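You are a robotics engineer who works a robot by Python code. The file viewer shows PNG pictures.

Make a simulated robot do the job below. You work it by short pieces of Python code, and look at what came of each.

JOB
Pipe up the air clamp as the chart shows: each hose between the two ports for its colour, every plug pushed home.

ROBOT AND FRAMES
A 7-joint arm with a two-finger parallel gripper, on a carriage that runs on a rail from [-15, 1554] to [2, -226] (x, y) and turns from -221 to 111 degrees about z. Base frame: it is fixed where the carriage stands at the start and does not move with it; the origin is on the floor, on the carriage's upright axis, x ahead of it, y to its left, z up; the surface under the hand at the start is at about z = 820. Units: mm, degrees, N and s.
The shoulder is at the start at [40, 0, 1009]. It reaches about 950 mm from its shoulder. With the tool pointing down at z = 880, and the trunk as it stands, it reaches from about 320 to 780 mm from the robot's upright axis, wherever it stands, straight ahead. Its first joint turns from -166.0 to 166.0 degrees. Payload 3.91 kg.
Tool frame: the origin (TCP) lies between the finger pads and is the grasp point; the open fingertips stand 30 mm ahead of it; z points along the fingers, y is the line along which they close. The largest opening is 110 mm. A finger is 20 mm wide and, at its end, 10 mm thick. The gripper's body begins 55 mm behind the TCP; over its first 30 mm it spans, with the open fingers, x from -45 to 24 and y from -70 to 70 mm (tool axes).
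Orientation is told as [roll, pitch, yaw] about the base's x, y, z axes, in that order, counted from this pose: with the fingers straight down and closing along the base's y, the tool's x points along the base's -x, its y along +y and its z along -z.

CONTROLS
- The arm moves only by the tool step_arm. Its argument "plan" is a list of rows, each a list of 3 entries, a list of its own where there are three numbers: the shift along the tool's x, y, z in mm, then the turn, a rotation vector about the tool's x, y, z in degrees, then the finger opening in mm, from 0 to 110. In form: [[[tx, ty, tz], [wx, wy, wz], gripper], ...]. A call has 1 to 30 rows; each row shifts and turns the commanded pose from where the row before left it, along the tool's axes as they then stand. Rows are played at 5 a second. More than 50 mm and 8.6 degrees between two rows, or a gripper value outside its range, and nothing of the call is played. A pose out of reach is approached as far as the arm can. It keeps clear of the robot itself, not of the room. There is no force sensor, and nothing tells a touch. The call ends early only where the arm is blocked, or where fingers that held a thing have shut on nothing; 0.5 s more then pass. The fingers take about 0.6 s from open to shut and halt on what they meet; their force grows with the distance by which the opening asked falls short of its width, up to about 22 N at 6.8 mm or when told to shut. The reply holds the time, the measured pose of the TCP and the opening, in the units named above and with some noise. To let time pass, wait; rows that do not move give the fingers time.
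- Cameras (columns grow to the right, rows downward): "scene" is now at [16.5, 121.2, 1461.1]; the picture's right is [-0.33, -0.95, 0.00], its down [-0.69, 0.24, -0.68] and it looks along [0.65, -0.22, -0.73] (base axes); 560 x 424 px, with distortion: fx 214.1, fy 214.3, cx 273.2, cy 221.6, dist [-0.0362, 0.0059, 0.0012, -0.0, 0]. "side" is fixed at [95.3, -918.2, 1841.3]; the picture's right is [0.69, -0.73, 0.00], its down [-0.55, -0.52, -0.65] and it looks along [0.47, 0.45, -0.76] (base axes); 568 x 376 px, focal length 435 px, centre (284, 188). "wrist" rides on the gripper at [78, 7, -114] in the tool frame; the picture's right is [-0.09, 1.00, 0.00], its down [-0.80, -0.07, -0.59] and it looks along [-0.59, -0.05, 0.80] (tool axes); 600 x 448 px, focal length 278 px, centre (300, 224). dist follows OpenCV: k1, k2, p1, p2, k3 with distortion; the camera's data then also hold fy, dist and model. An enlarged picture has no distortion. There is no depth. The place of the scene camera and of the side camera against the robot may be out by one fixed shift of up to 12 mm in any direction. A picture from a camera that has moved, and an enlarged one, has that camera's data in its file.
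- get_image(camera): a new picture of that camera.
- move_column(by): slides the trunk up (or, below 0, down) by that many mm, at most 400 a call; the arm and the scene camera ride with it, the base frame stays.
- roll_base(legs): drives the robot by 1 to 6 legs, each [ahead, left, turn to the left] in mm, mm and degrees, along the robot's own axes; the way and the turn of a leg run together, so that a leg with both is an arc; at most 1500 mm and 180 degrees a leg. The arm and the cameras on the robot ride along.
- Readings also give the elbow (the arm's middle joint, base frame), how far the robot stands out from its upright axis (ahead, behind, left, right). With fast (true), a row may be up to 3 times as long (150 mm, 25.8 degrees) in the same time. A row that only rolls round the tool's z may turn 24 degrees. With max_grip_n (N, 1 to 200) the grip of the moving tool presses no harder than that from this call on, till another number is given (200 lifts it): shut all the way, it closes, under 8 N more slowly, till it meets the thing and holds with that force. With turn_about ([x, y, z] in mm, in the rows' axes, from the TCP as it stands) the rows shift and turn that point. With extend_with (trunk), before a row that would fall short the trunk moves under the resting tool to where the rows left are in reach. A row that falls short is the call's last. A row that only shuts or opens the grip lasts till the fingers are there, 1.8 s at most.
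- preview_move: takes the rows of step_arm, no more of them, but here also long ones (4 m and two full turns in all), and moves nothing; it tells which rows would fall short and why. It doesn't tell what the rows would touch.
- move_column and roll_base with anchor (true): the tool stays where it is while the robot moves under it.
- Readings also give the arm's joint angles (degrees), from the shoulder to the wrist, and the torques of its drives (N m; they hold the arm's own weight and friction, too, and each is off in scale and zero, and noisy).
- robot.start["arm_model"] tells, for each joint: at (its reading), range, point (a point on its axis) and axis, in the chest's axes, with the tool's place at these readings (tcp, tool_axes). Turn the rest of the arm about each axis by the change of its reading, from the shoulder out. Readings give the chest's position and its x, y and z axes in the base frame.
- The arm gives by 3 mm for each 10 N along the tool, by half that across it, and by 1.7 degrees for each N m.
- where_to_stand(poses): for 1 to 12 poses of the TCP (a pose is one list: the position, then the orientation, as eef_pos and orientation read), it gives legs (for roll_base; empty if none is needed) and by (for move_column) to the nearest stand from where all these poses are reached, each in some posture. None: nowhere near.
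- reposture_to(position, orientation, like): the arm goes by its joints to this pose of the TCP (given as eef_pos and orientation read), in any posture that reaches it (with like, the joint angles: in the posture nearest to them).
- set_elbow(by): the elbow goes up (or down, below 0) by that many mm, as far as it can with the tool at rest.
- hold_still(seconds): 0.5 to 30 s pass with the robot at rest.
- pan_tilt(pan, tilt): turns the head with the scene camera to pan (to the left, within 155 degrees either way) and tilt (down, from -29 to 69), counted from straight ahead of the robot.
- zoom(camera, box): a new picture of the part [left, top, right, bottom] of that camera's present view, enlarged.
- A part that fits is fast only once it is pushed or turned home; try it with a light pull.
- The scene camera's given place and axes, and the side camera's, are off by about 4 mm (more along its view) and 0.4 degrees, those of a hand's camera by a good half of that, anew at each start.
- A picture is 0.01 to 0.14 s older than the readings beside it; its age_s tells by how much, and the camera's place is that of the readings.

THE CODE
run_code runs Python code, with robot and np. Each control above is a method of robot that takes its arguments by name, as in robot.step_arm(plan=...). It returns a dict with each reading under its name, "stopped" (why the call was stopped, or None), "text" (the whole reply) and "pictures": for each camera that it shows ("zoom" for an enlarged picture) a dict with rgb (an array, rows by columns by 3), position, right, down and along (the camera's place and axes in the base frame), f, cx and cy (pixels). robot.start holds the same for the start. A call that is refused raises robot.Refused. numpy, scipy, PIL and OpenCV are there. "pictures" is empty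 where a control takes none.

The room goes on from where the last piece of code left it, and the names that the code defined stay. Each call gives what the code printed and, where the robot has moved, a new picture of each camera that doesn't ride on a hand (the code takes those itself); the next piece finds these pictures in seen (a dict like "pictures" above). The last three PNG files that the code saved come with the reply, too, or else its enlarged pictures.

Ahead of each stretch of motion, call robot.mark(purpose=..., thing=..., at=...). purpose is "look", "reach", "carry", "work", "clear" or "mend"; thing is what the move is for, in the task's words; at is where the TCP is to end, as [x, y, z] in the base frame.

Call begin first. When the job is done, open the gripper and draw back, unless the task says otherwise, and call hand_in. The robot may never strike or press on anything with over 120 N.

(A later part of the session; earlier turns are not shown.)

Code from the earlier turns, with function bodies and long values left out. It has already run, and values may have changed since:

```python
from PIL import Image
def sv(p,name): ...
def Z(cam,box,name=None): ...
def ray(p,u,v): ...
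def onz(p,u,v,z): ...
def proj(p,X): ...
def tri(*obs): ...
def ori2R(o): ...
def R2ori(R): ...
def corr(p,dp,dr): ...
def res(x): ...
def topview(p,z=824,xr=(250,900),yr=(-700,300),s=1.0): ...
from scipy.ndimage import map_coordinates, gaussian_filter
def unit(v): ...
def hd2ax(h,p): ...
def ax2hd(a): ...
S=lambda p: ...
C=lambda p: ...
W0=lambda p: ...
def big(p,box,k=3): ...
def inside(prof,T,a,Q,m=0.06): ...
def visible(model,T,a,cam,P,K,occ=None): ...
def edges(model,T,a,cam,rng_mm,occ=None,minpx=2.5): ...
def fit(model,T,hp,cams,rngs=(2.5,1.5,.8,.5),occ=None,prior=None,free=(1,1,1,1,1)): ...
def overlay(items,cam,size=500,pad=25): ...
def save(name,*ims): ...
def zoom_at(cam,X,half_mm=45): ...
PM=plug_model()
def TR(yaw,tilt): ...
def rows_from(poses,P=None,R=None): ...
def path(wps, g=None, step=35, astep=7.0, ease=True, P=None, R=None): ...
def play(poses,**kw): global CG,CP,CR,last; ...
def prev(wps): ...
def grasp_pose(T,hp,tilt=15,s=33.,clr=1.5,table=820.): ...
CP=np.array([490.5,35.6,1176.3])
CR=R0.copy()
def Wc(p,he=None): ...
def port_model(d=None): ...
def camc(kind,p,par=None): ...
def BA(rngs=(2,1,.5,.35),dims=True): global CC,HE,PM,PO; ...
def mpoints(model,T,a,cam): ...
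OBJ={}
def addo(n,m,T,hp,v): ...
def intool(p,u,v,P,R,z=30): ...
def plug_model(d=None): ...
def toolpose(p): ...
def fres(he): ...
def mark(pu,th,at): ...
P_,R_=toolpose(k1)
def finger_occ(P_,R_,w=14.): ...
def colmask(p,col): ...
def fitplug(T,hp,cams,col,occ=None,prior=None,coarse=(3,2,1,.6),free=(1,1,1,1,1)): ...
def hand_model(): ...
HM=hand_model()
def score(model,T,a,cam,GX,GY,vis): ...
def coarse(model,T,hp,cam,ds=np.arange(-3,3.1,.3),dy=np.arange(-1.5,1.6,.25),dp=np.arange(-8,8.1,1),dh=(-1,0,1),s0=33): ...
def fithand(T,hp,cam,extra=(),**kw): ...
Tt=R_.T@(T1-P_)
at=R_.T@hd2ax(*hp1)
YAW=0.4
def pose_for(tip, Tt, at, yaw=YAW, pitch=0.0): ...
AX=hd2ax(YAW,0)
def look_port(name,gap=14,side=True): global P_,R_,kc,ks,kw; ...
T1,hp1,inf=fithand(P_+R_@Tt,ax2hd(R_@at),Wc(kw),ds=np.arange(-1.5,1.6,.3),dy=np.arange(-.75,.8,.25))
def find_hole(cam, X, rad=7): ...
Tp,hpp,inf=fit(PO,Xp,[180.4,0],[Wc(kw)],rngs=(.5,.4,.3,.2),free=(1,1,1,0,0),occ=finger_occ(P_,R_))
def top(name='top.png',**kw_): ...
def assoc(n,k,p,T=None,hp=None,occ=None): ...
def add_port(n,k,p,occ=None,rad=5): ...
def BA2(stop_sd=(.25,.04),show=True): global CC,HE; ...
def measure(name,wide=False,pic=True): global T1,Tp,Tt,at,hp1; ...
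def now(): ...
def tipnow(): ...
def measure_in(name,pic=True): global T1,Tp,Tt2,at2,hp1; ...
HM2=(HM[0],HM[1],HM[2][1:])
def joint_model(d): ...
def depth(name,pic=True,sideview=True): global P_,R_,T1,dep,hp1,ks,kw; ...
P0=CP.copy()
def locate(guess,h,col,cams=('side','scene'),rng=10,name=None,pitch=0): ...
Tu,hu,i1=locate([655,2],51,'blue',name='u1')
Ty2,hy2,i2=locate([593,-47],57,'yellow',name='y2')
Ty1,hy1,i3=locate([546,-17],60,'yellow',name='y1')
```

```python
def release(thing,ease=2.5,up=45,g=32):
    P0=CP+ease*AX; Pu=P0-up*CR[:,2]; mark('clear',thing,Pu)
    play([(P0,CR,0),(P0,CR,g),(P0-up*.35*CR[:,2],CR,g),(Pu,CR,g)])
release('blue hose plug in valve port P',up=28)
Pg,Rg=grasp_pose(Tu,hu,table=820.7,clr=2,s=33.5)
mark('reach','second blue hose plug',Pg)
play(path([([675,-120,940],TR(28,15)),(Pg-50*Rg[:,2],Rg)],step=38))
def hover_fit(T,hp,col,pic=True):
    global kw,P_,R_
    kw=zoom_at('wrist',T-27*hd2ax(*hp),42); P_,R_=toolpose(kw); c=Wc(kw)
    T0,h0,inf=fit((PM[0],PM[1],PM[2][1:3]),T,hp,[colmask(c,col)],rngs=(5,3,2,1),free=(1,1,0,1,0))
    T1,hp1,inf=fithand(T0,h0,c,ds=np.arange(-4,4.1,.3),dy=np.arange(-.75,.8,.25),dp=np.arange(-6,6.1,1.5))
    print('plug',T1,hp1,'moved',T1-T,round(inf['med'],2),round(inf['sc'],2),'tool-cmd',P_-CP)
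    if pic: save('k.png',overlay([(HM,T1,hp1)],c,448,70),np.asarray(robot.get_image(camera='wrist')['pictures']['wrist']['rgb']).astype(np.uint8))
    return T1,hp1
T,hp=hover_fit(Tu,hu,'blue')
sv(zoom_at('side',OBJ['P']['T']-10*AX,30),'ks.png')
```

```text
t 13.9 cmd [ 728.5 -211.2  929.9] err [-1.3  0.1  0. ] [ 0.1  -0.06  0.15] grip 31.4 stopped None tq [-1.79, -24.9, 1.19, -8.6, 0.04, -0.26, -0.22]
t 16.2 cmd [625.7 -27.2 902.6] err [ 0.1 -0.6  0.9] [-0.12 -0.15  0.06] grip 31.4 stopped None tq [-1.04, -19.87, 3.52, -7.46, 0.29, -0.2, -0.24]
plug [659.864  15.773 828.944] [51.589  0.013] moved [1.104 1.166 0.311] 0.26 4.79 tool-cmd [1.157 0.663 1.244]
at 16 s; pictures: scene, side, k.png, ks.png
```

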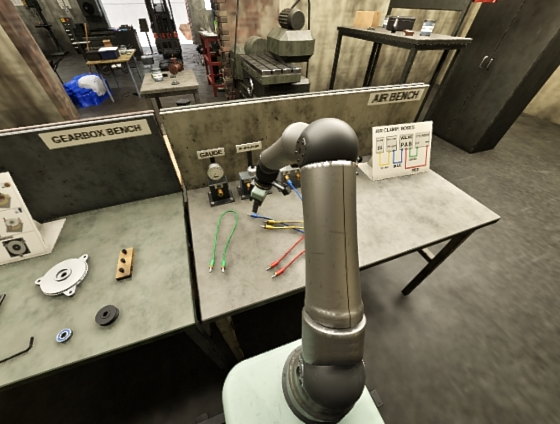

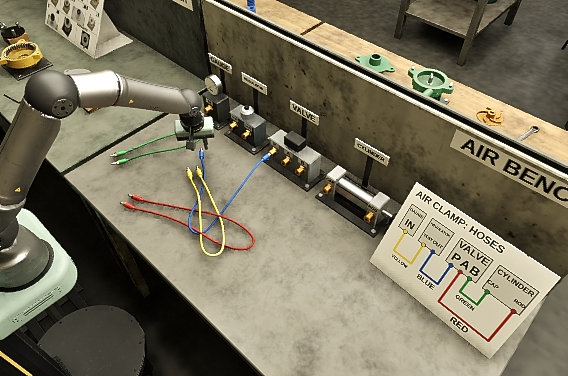

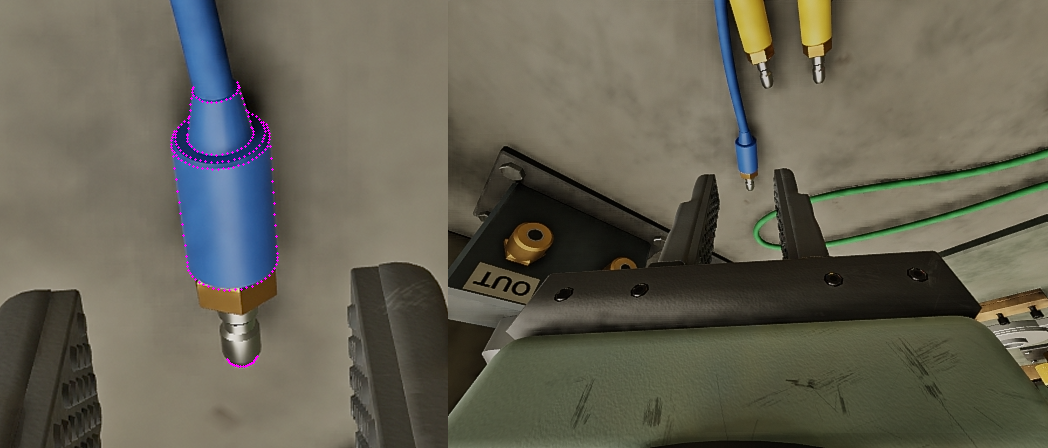

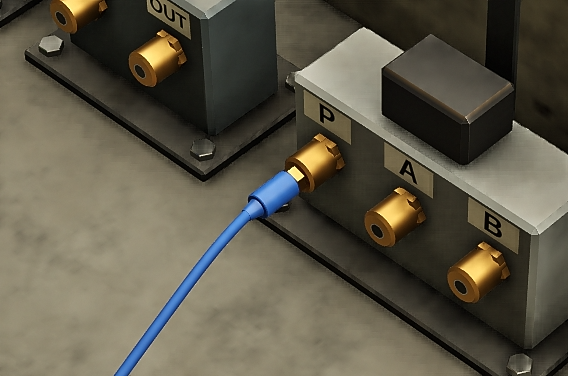

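```python
def grasp(T,hp,thing,tilt=15,g=None,s=33.5,clr=2,table=820.3):
    global Tt,at,kw,P_,R_
    T=T-(P_-CP)*.7
    Pg,Rg=grasp_pose(T,hp,tilt=tilt,table=table,clr=clr,s=s); mark('reach',thing,Pg)
    ps=path([(Pg-22*Rg[:,2],Rg),(Pg,Rg)],step=18,g=g)
    play(ps+[(Pg,Rg,ps[-1][2]),(Pg,Rg,0)])
    kw=zoom_at('wrist',T-25*hd2ax(*hp),32); P_,R_=toolpose(kw)
    t=CR.T@(T-CP); t[1]=.4; a=CR.T@hd2ax(*hp); a[1]=.005
    T1,hp1,inf=fithand(P_+R_@t,ax2hd(R_@a),Wc(kw),dy=np.arange(-.75,.8,.25),dh=(0,),dp=np.arange(-10,10.1,1))
    Tt=R_.T@(T1-P_); at=R_.T@hd2ax(*hp1); print('in tool',Tt,at,hp1,round(inf['med'],2),round(inf['sc'],2))
    save('g.png',overlay([(HM,T1,hp1)],Wc(kw),448,50))
    assert 12<last['gripper_width']<15.5 and inf['sc']>4.2
grasp(T,hp,'second blue hose plug')
Pp,Rp=pose_for(OBJ['OUT']['T']-10*AX,Tt,at); print(Pp,R2ori(Rp))
mark('carry','blue hose plug to regulator port OUT',Pp)
play(path([(CP+[4,-6,30],TR(45,15)),([675,-78,902],TR(10,15)),(Pp,Rp)],step=26))
look_port('OUT',gap=10); measure('OUT'); top()
```

```text
t 18.1 cmd [633.9 -16.4 853.9] err [ 0.9 -1.  -0.3] [-0.12 -0.15  0.16] grip 13.7 stopped None tq [-1.52, -21.72, 3.26, -6.64, 0.23, -0.26, -0.2]
in tool [-31.728   0.459  34.008] [-0.967  0.003  0.254] [51.914  0.078] 0.44 4.53
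[708.383 -91.674 905.903] [  0.    -14.726   0.227]
t 20.3 cmd [708.4 -91.7 905.9] err [0.2 0.1 0.7] [-0.19  0.03  0.12] grip 13.7 stopped None tq [-1.91, -24.07, 0.94, -7.9, 0.19, -0.47, -0.25]
tool-cmd [-0.126 -0.124  1.51 ] [-0.162  0.095  0.154]
tip [748.341 -91.167 881.885] [0.693 0.252] 0.42 4.48 in tool [-32.339   0.463  34.825] [-0.969  0.006  0.248]
port [757.893 -90.42  881.312] wrist only [756.614 -90.277 882.236] map [757.712 -90.99  881.077] port-tip [ 9.552  0.747 -0.572]
at 20 s; pictures: scene, side, g.png, k.png, top.png
```

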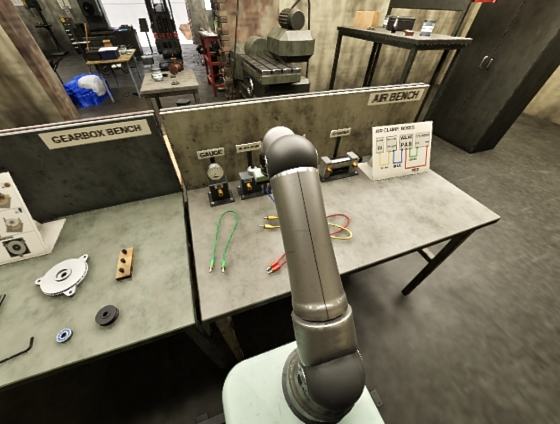

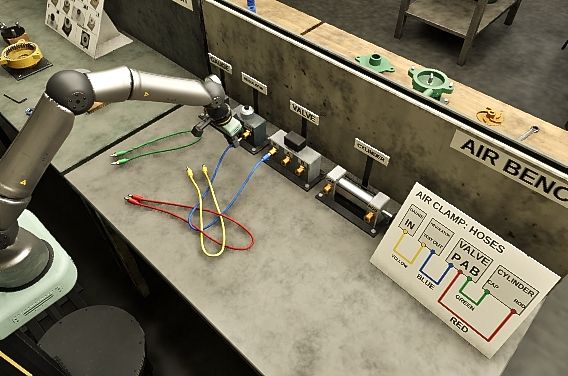

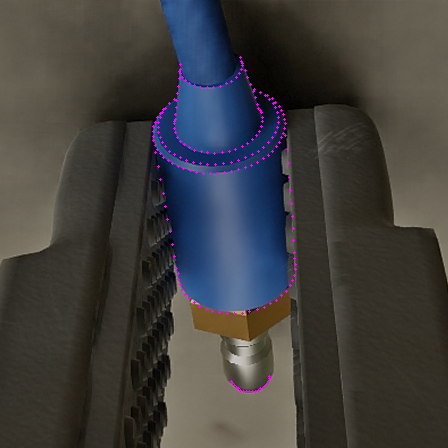

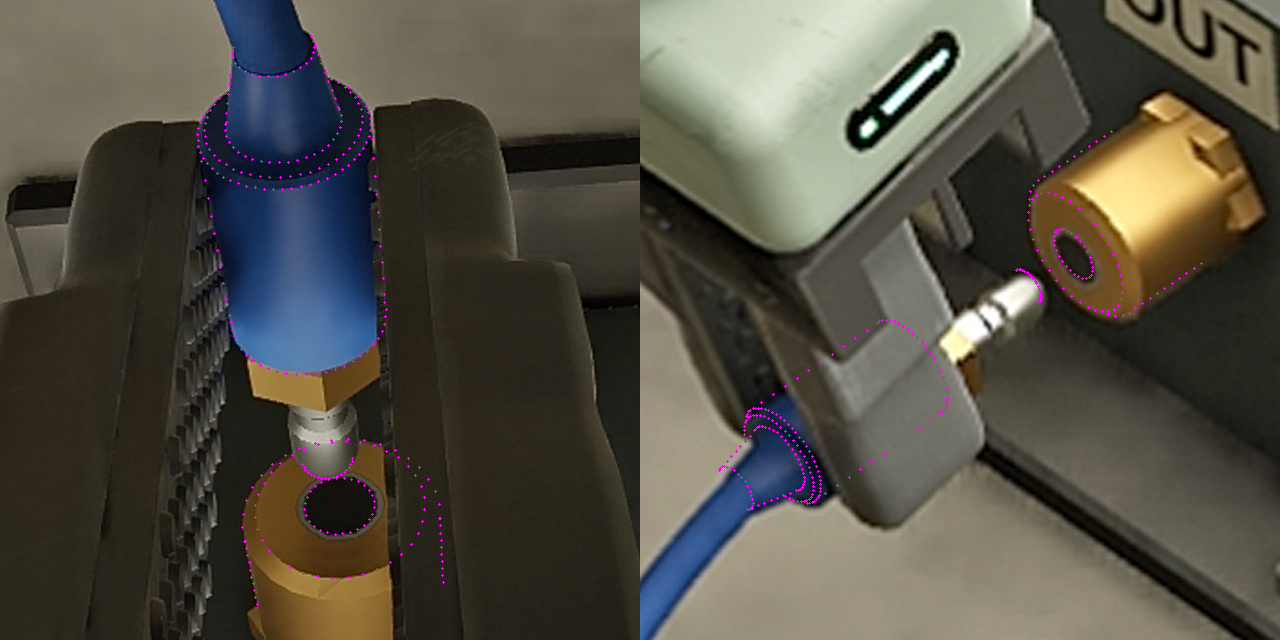

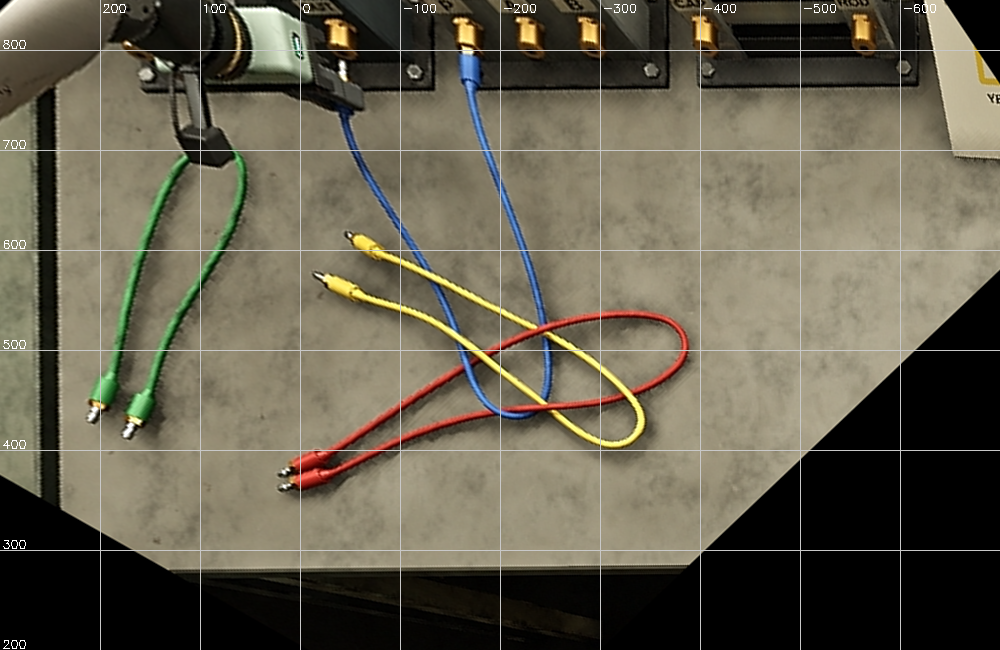

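```python
def insert(name,thing,push=21.5,dz=0):
    global Pface,tq0
    d=Tp-T1+[0,0,dz]; Pface=CP+d; gap=d@AX; tq0=last['joint torques'][5]
    mark('work',thing,Pface+16*AX)
    ks_=[k for k in(-14,-9,-5,-2) if k>-gap+2]+[1,4,8]
    play([(Pface+k*AX,CR,0) for k in ks_])
    f=(tq0-last['joint torques'][5])/.22; print('force',round(f,1))
    if f>9: raise RuntimeError('stuck at the mouth')
    play([(Pface+k*AX,CR,0) for k in(13,17.5,push)]); print('force',round((tq0-last['joint torques'][5])/.22,1))
    return depth(name)
def pull(name,thing,to=11.):
    mark('work',thing,Pface+to*AX)
    play([(Pface+k*AX,CR,0) for k in(16,to)]); print('force',round((tq0-last['joint torques'][5])/.22,1))
    return depth(name)
insert('OUT','blue hose plug into regulator port OUT')
```

```text
t 21.8 cmd [725.9 -90.9 905.3] err [-0.7 -0.1  1.3] [-0.1   0.23  0.35] grip 13.7 stopped None tq [-2.31, -23.84, 1.37, -9.7, 0.37, -1.07, -0.21]
force 2.7
t 22.7 cmd [739.4 -90.8 905.3] err [-3.8 -0.6  1.6] [-0.1   0.93  0.15] grip 13.7 stopped None tq [-2.61, -25.68, 1.55, -14.35, 0.69, -3.98, -0.12]
force 16.0
depth 15.7 plug [ 0.626 -1.176] slip [ 0.23  0.   -0.16] tool-cmd [-5.7 -1.5  1.1] fit 0.45
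at 24 s; pictures: scene, side, k.png
```

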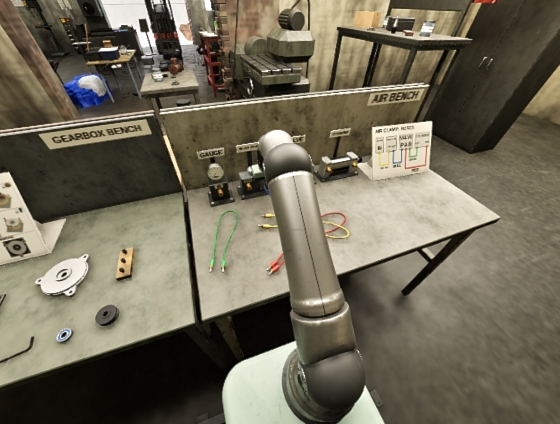

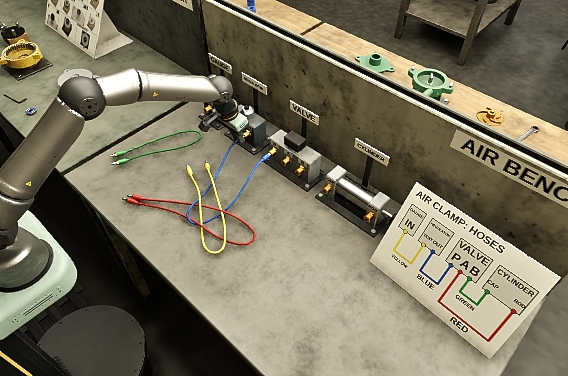

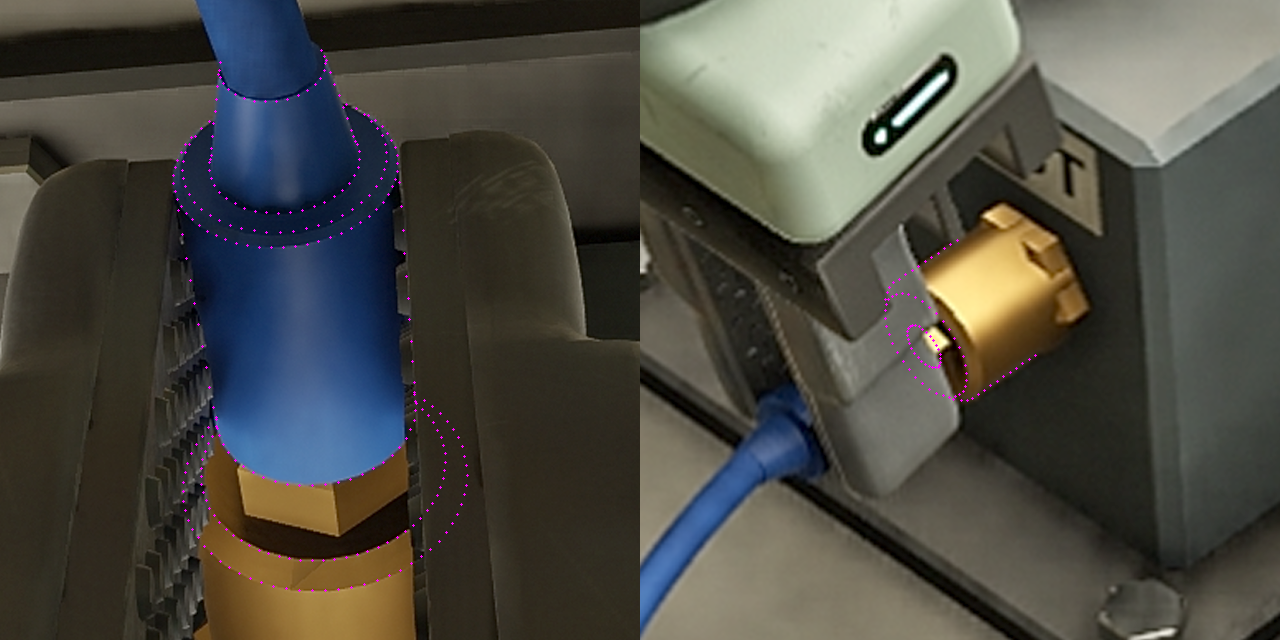

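```python
pull('OUT','light pull on blue hose plug in port OUT')
top()
kP=zoom_at('wrist',OBJ['P']['T']-12*AX,28); sv(kP,'kP.png')
```

```text
t 24.9 cmd [728.9 -90.9 905.3] err [ 3.7 -0.3  0.6] [-0.19 -0.47  0.12] grip 13.7 stopped None tq [-1.83, -25.19, 0.71, -5.25, -0.02, 1.42, -0.23]
force -8.6
depth 14.6 plug [0.564 0.332] slip [ 0.31  0.01 -0.28] tool-cmd [ 3.3 -0.3  1.5] fit 0.5
at 25 s; pictures: scene, side, k.png, top.png, kP.png
```

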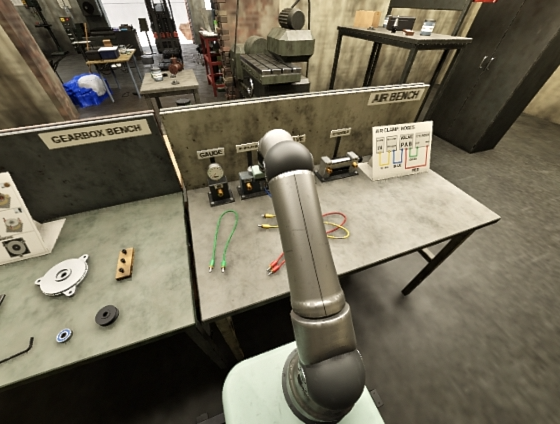

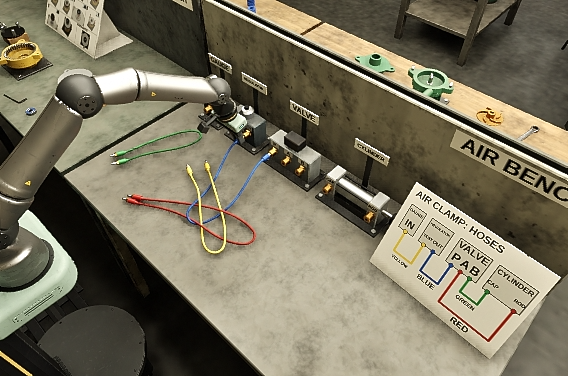

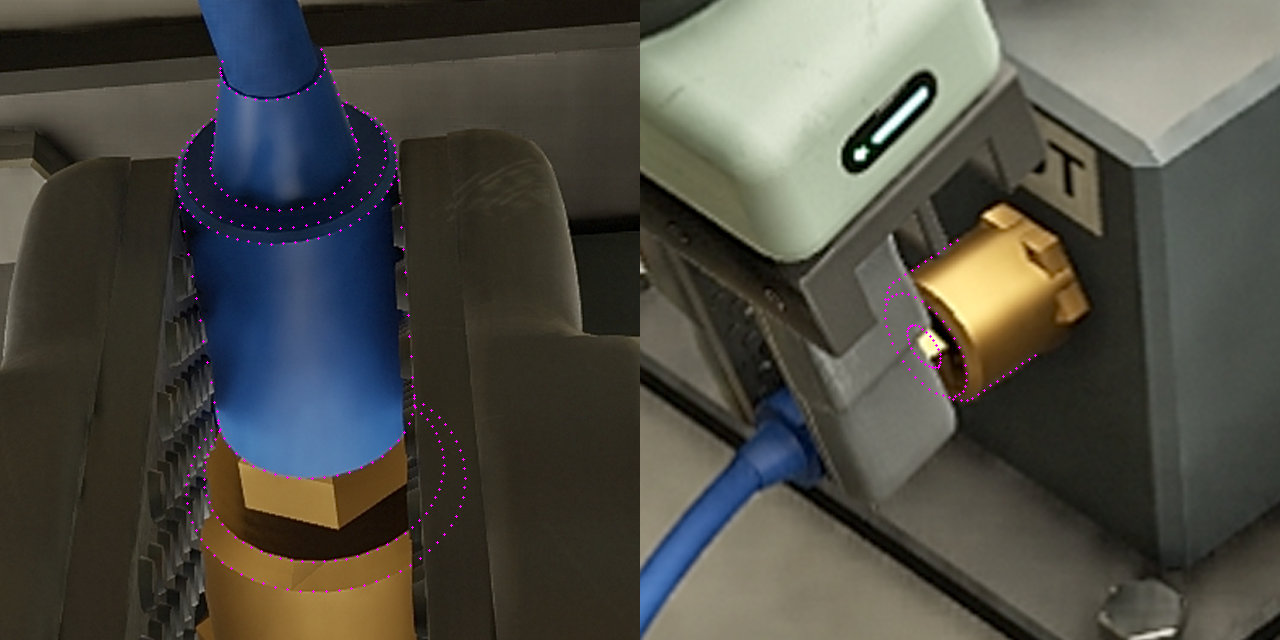

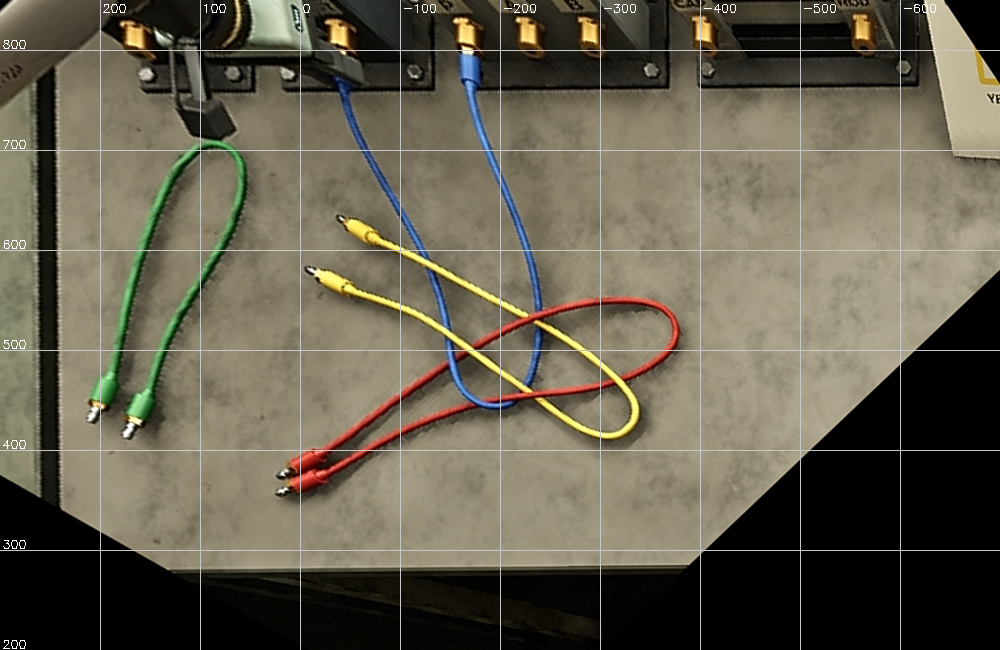

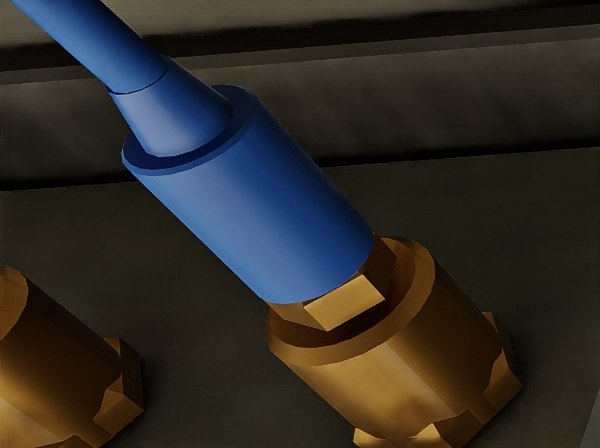

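```python
def rest_depth(name,p,k='w',size=500):
    c=camc(k,p); X=OBJ[name]['T']
    sc,Tc,hc=coarse(HM2,X+15.6*AX,[YAW,0],c,ds=np.arange(-3,3.1,.25),dy=np.arange(-2.5,2.6,.25),dp=(-2,0,2),dh=(0,))
    a0=hd2ax(*hc); v=unit(Tc-33*a0-c['position'])
    T1,hp1,inf=fit(HM2,Tc,hc,[c],rngs=(.4,.3,.25,.2),prior=lambda T_,a_:np.repeat(((T_-33*a_)-(Tc-33*a0))@v*.3,20))
    a1=hd2ax(*hp1); im=np.sqrt(np.asarray(c['rgb'],float)+8)*16; GX=gaussian_filter(im,(1.2,1.2,0),order=(0,1,0)); GY=gaussian_filter(im,(1.2,1.2,0),order=(1,0,0))
    res_=[]
    for d in np.arange(10,17,.1):
        M=joint_model(d); P,TG,K=mpoints(M,T1,a1,c); vis=visible(M,T1,a1,c,P,K)
        res_.append((score(M,T1,a1,c,GX*.4,GY*.4,vis),d))
    dep=max(res_)[1]; print(name,'rest depth %.1f'%dep,hp1,round(inf['med'],2))
    return overlay([(HM2,T1,hp1),(joint_model(dep),T1,hp1)],c,size,30)
save('k.png',rest_depth('P',kP,size=700))
Ty2,hy2,i2=locate([630,-42,832],58,'yellow',name='y2')
Ty1,hy1,i3=locate([580,-10],62,'yellow',name='y1')
Image.fromarray(np.hstack([np.vstack(i) for i in(i2,i3)])).save('l.png')
```

```text
P rest depth 15.3 [-0.205  0.386] 0.48
y2 [634.077 -35.716 826.15 ] [59.573 -5.972] 0.45 1.63
y1 [579.345 -10.671 828.084] [64.082 -0.711] 0.25 1.56
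at 25 s; pictures: k.png, l.png
```

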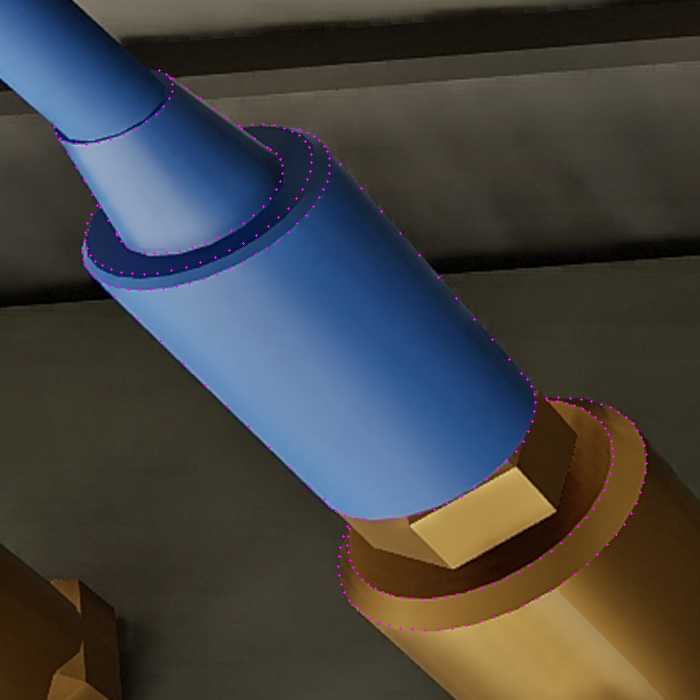

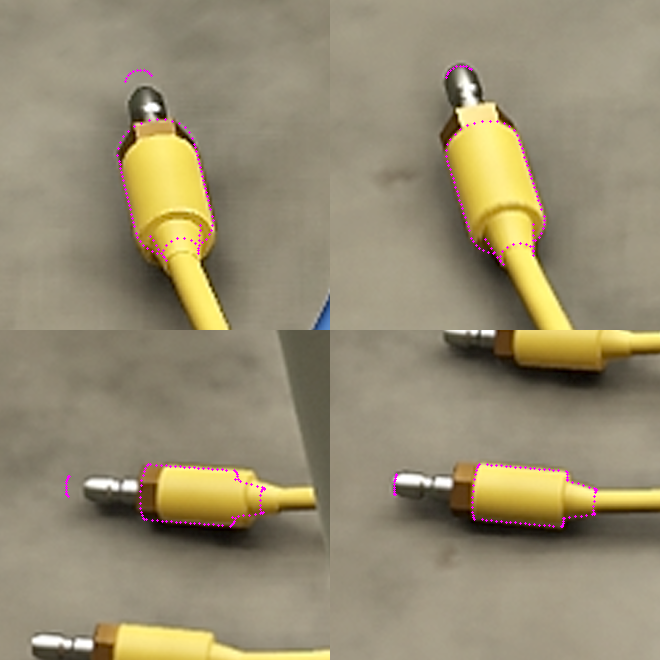

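```python
def colmask(p,col):
    im=gaussian_filter(np.asarray(p['rgb'],float),(.7,.7,0)); s=im.sum(-1)+12; r_,g_,b_=[im[...,i]/s for i in range(3)]
    m={'blue':(b_-r_-.05)/.15,'green':(g_-np.maximum(r_,b_)-.03)/.12,'red':(r_-1.75*g_+.3*b_-.02)/.15,'yellow':np.minimum((g_-b_-.11)/.07,(g_-.79*r_)/.02)}[col]
    q=dict(p); q['rgb']=np.repeat(np.clip(m,0,1)[...,None]*120+60,3,-1); return q
Ty2,hy2,i2=locate([631,-41,830],59,'yellow',name='y2',pitch=-6,rng=3)
def release(thing,seat=17,up=28,g=32):
    P0=Pface+seat*AX; Pu=P0-up*CR[:,2]; mark('clear',thing,Pu)
    play([(P0,CR,0),(P0,CR,g),(P0-up*.35*CR[:,2],CR,g),(Pu,CR,g)])
release('blue hose plug in regulator port OUT')
Pg,Rg=grasp_pose(Ty2,hy2,tilt=8,table=820.7,clr=2,s=33.5)
mark('reach','yellow hose plug',Pg)
play(path([([665,-82,935],TR(30,12)),(Pg-55*Rg[:,2],Rg)],step=38,astep=8))
T,hp=hover_fit(Ty2,hy2,'yellow'); save('l.png',*i2)
```

```text
y2 [632.279 -39.597 825.409] [58.892 -8.43 ] 0.32 1.62
t 26.5 cmd [727.8 -90.8 932.4] err [0.9 0.2 0.7] [ 0.   -0.07  0.07] grip 31.8 stopped None tq [-1.59, -23.93, 0.76, -8.7, 0.03, -0.27, -0.24]
t 28.8 cmd [609.5 -77.3 908.3] err [1.5 0.9 0.1] [-0.14 -0.03  0.19] grip 31.8 stopped None tq [-0.93, -19.68, 2.82, -7.68, 0.18, -0.09, -0.27]
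plug [632.271 -41.38  827.362] [58.592 -8.446] moved [-0.007 -1.783  1.953] 0.26 4.45 tool-cmd [ 1.45  -0.144 -0.051]
at 29 s; pictures: scene, side, k.png, l.png
```

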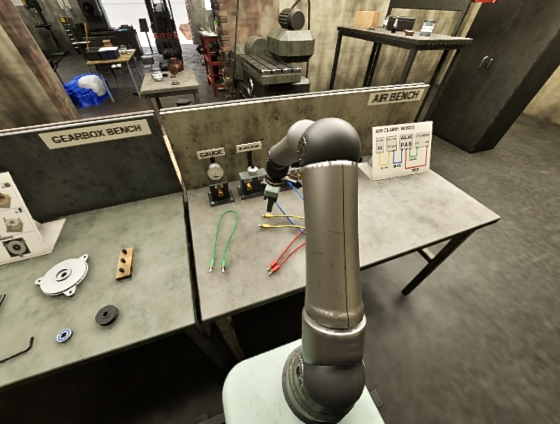

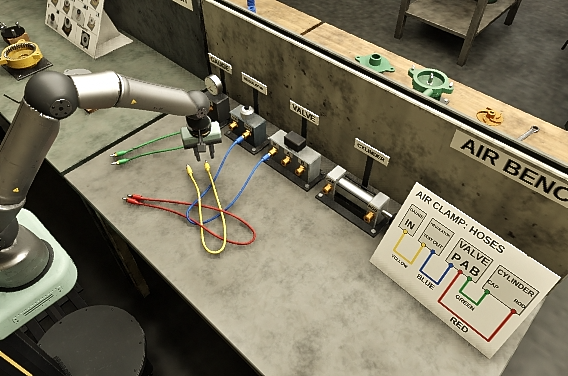

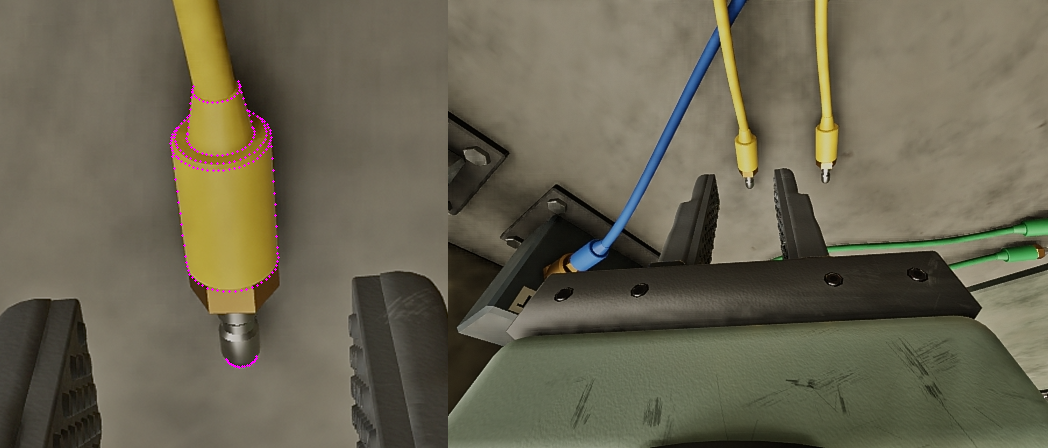

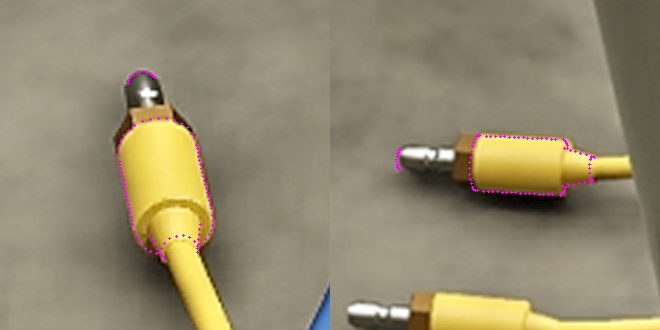

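```python
def along_ray(T,z):
    o=Wc(kw)['position']; return o+(T-o)*(z-o[2])/(T[2]-o[2])
T=along_ray(T,825.7); print(T)
grasp(T,hp,'yellow hose plug',tilt=8,clr=2.5)
Pp,Rp=pose_for(OBJ['TEST']['T']-10*AX,Tt,at); print(Pp,R2ori(Rp))
mark('carry','yellow hose plug to regulator port TEST',Pp)
play(path([(CP+[8,14,30],TR(50,10)),([672,-30,902],TR(10,15)),(Pp,Rp)],step=26))
look_port('TEST',gap=10); measure('TEST'); top()
```

```text
[632.973 -40.356 825.7  ]
t 30.6 cmd [613.  -71.3 853.9] err [-0.5 -0.1 -0.1] [ 0.05  0.08 -0.18] grip 13.8 stopped None tq [-2.07, -20.96, 2.91, -6.81, 0.15, -0.15, -0.21]
in tool [-31.271   0.33   32.658] [-0.96   0.001  0.281] [58.507 -8.39 ] 0.48 4.46
[708.034 -27.714 903.6  ] [  0.    -16.335   0.364]
t 33.1 cmd [708.  -27.7 903.6] err [0.3 0.8 0.6] [-0.09 -0.27  0.01] grip 13.8 stopped None tq [-1.96, -23.0, 1.38, -8.01, 0.25, -0.45, -0.24]
tool-cmd [-0.729  1.368 -0.398] [-0.213 -0.131  0.089]
tip [746.953 -25.655 880.463] [0.738 0.313] 0.37 4.51 in tool [-31.581   0.501  33.044] [-0.961  0.006  0.278]
port [756.721 -26.126 880.284] wrist only [755.002 -25.932 881.439] map [757.225 -27.066 881.055] port-tip [ 9.768 -0.471 -0.179]
at 34 s; pictures: scene, side, g.png, k.png, top.png
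```

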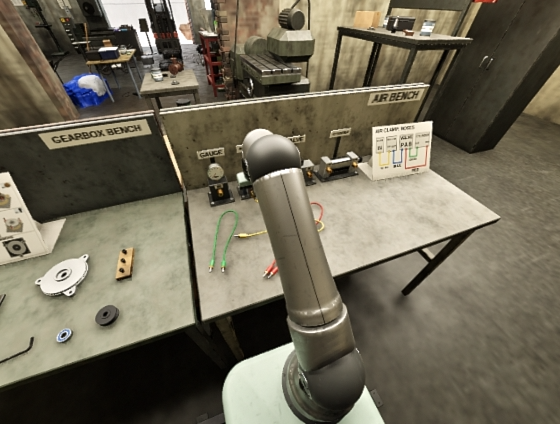

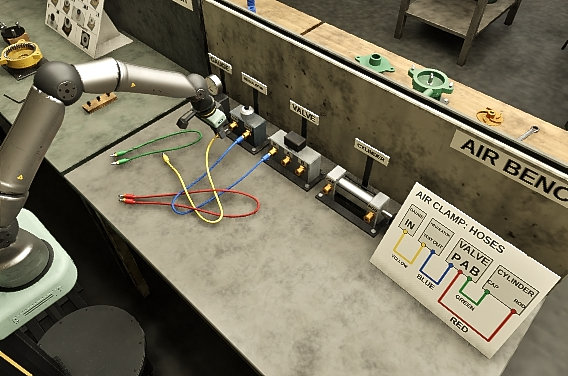

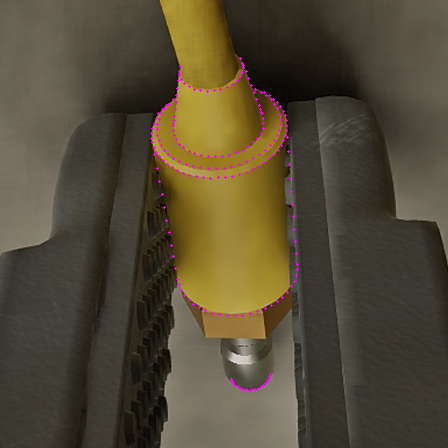

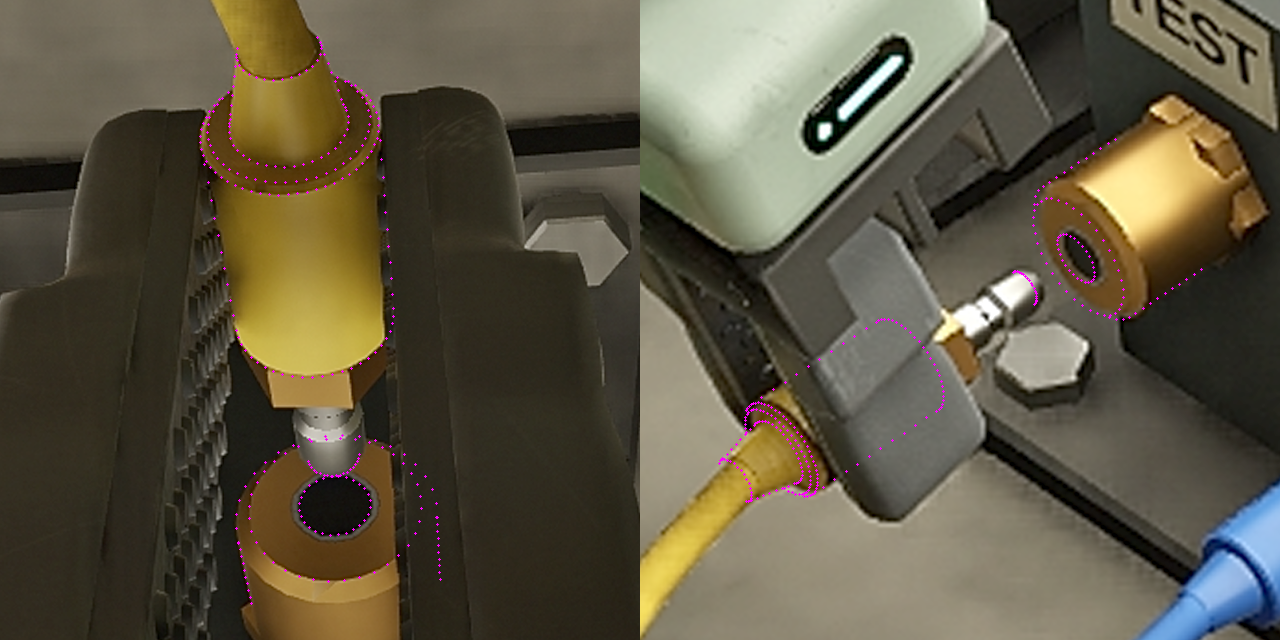

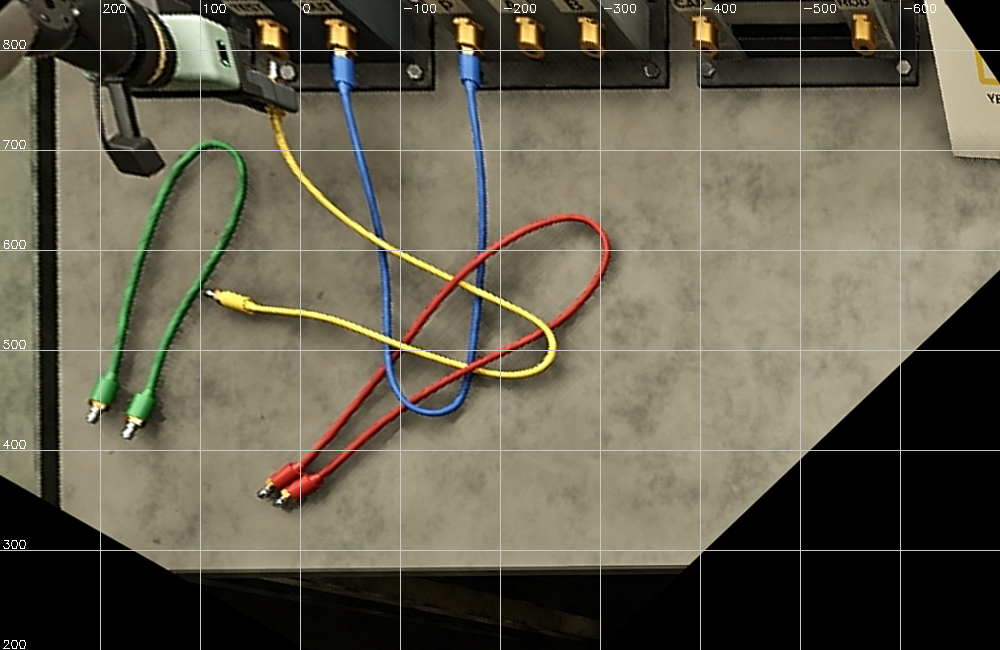

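```python
d_=insert('TEST','yellow hose plug into regulator port TEST')
if d_>15.1: pull('TEST','light pull on yellow hose plug in port TEST',to=12)
top()
Ty1,hy1,i3=locate([560,92],77,'yellow',name='y1',rng=18); save('l.png',*i3)
```

```text
t 34.9 cmd [725.8 -28.1 903.4] err [-0.6  1.7  1.1] [-0.1   0.13  0.11] grip 13.8 stopped None tq [-0.73, -23.26, 0.0, -9.34, 0.06, -1.13, -0.13]
force 3.1
t 35.7 cmd [739.3 -28.  903.4] err [-6.2  1.2  0.5] [-0.    0.63  0.14] grip 13.8 stopped None tq [-0.22, -25.88, -0.95, -14.09, 0.17, -4.13, -0.1]
force 16.7
depth 15.6 plug [ 0.779 -1.27 ] slip [ 0.22 -0.02 -0.03] tool-cmd [-7.4  1.   0.3] fit 0.47
t 36.4 cmd [729.8 -28.1 903.4] err [2.3 1.1 0.4] [ 0.1  -0.56  0.06] grip 13.8 stopped None tq [0.28, -23.75, -0.48, -5.74, -0.31, 1.14, -0.11]
force -7.2
depth 14.9 plug [0.727 0.056] slip [ 0.16 -0.01  0.03] tool-cmd [3.  0.3 0.7] fit 0.49
y1 [554.605 103.779 828.262] [73.934 -0.587] 0.26 1.46
at 36 s; pictures: scene, side, k.png, top.png, l.png
```

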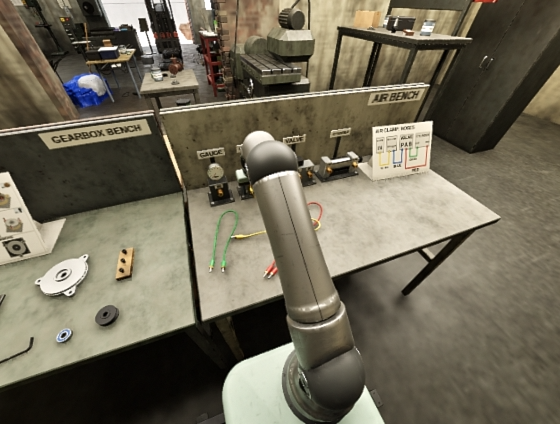

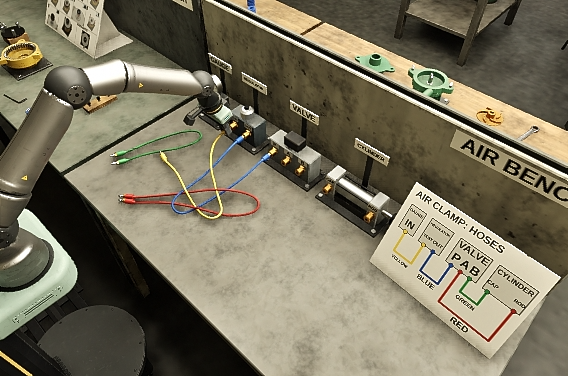

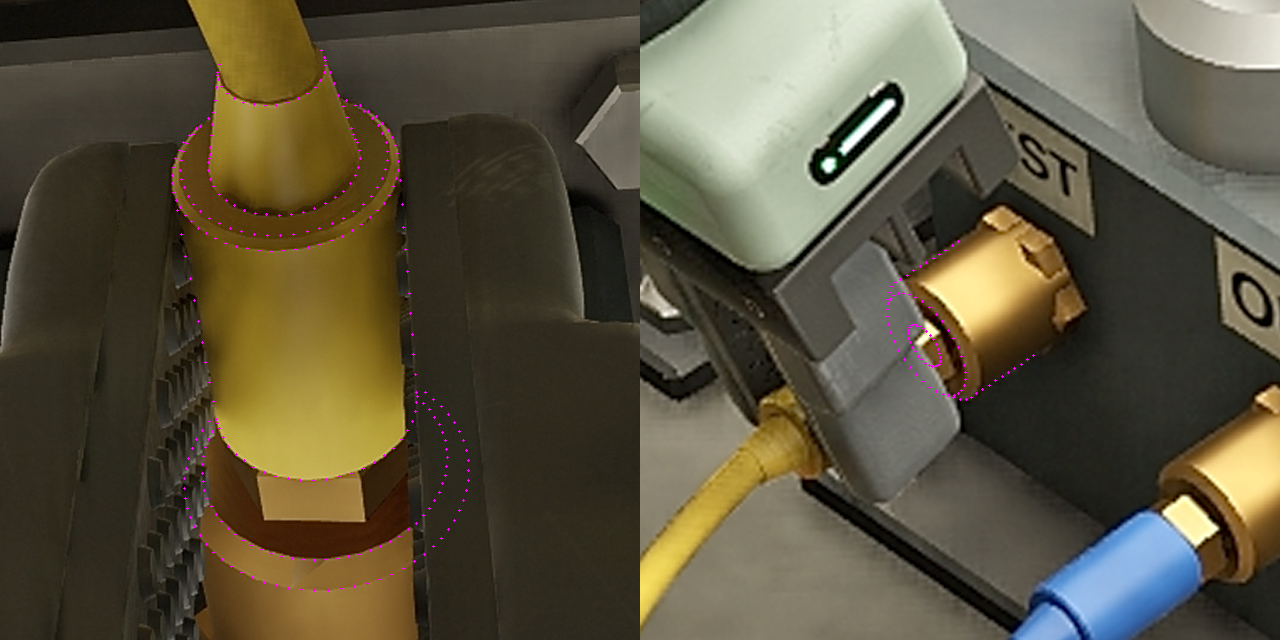

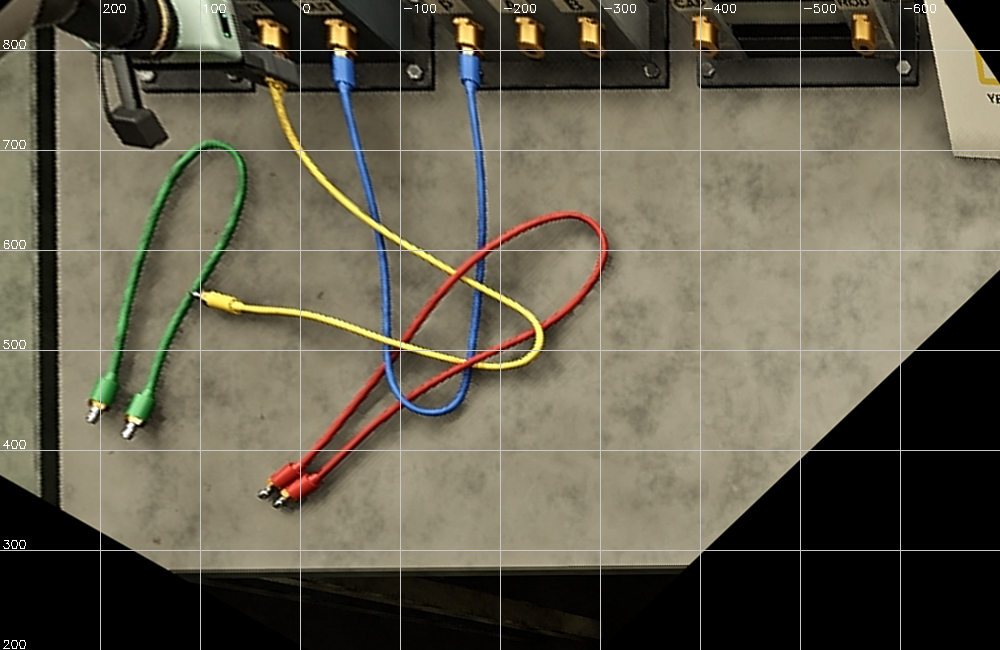

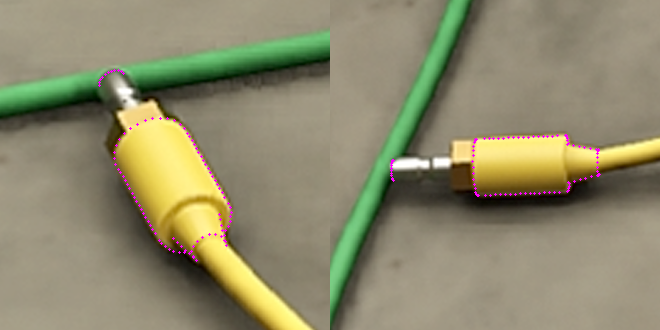

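```python
release('yellow hose plug in regulator port TEST')
Pg,Rg=grasp_pose(Ty1,hy1,table=820.7,clr=2,s=33.5)
mark('reach','second yellow hose plug',Pg)
play(path([([620,5,935],TR(40,15)),(Pg-50*Rg[:,2],Rg)],step=38,astep=8.2))
T,hp=hover_fit(Ty1,hy1,'yellow')
```

```text
t 37.8 cmd [726.9 -28.1 930.3] err [ 2.4 -1.   0.8] [-0.19  0.13 -0.12] grip 31.6 stopped None tq [-2.18, -22.76, 0.47, -7.6, 0.07, -0.37, -0.2]
t 40.2 cmd [539.9  52.5 902.6] err [1.3 0.1 1.2] [ 0.12  0.07 -0.01] grip 31.6 stopped None tq [-1.15, -17.89, 3.1, -6.02, 0.21, -0.1, -0.27]
plug [553.451 103.913 829.58 ] [74.198 -0.514] moved [-1.154  0.134  1.319] 0.28 4.49 tool-cmd [-0.01   1.688  1.377]
at 40 s; pictures: scene, side, k.png
```

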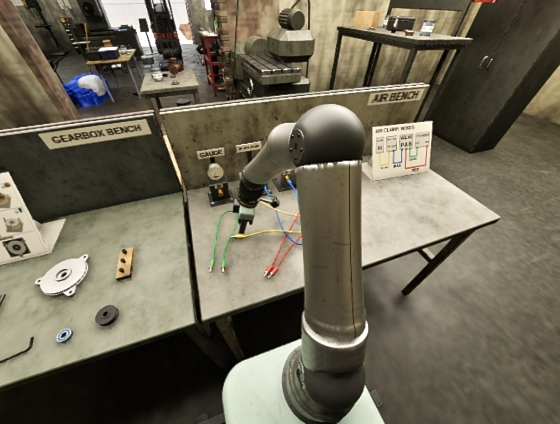

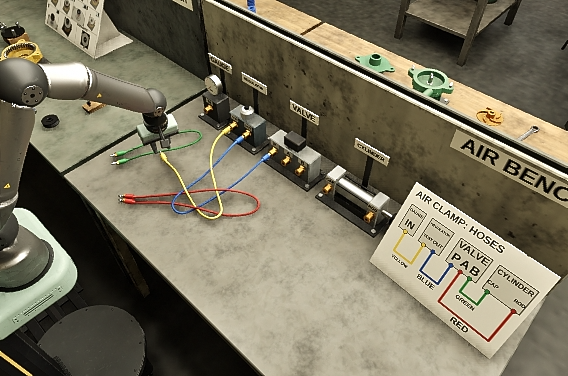

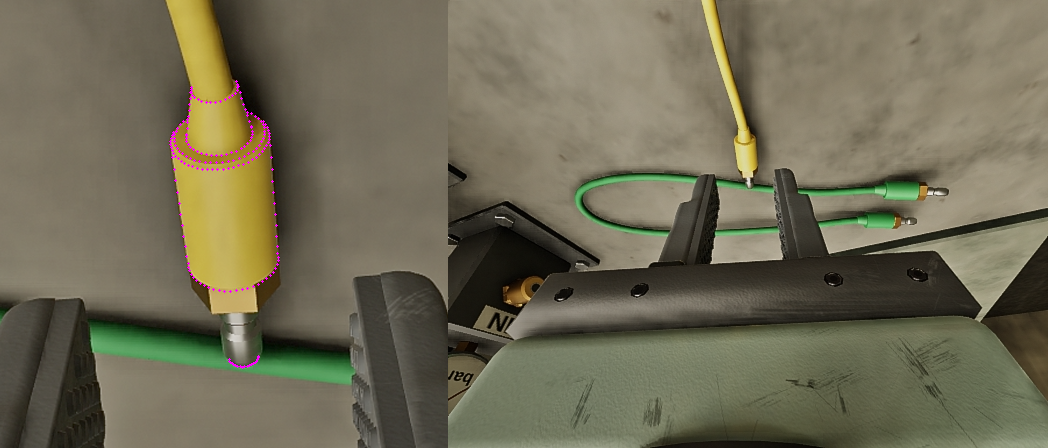

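```python
grasp(T,hp,'second yellow hose plug')
Pp,Rp=pose_for(OBJ['IN']['T']-11*AX,Tt,at); print(Pp,R2ori(Rp))
mark('carry','yellow hose plug to gauge port IN',Pp)
play(path([(CP+[15,5,30],TR(65,15)),([660,97,902],TR(12,15)),(Pp,Rp)],step=26))
look_port('IN',gap=10); measure('IN'); top()
```

```text
t 41.9 cmd [542.5  64.1 853.9] err [-1.  -0.3  0.3] [-0.03 -0.09 -0.02] grip 13.7 stopped None tq [-2.32, -18.23, 3.2, -5.68, 0.19, -0.24, -0.18]
in tool [-32.748   0.141  34.468] [-0.964 -0.005  0.266] [74.015 -0.558] 0.28 4.26
[704.38  100.108 905.548] [  0.    -15.456   0.679]
t 44.8 cmd [704.4 100.1 905.5] err [0.3 0.1 0.3] [-0.29  0.05  0.14] grip 13.7 stopped None tq [-1.83, -23.7, 0.5, -7.93, 0.26, -0.6, -0.2]
tool-cmd [-0.782 -0.668 -0.479] [-0.309  0.202  0.314]
tip [744.802 100.316 879.982] [1.075 0.027] 0.41 4.21 in tool [-33.161   0.35   35.044] [-0.965  0.003  0.263]
port [754.855 100.836 879.303] wrist only [753.192 101.012 880.482] map [756.124 100.809 881.054] port-tip [10.053  0.52  -0.679]
at 45 s; pictures: scene, side, g.png, k.png, top.png
```

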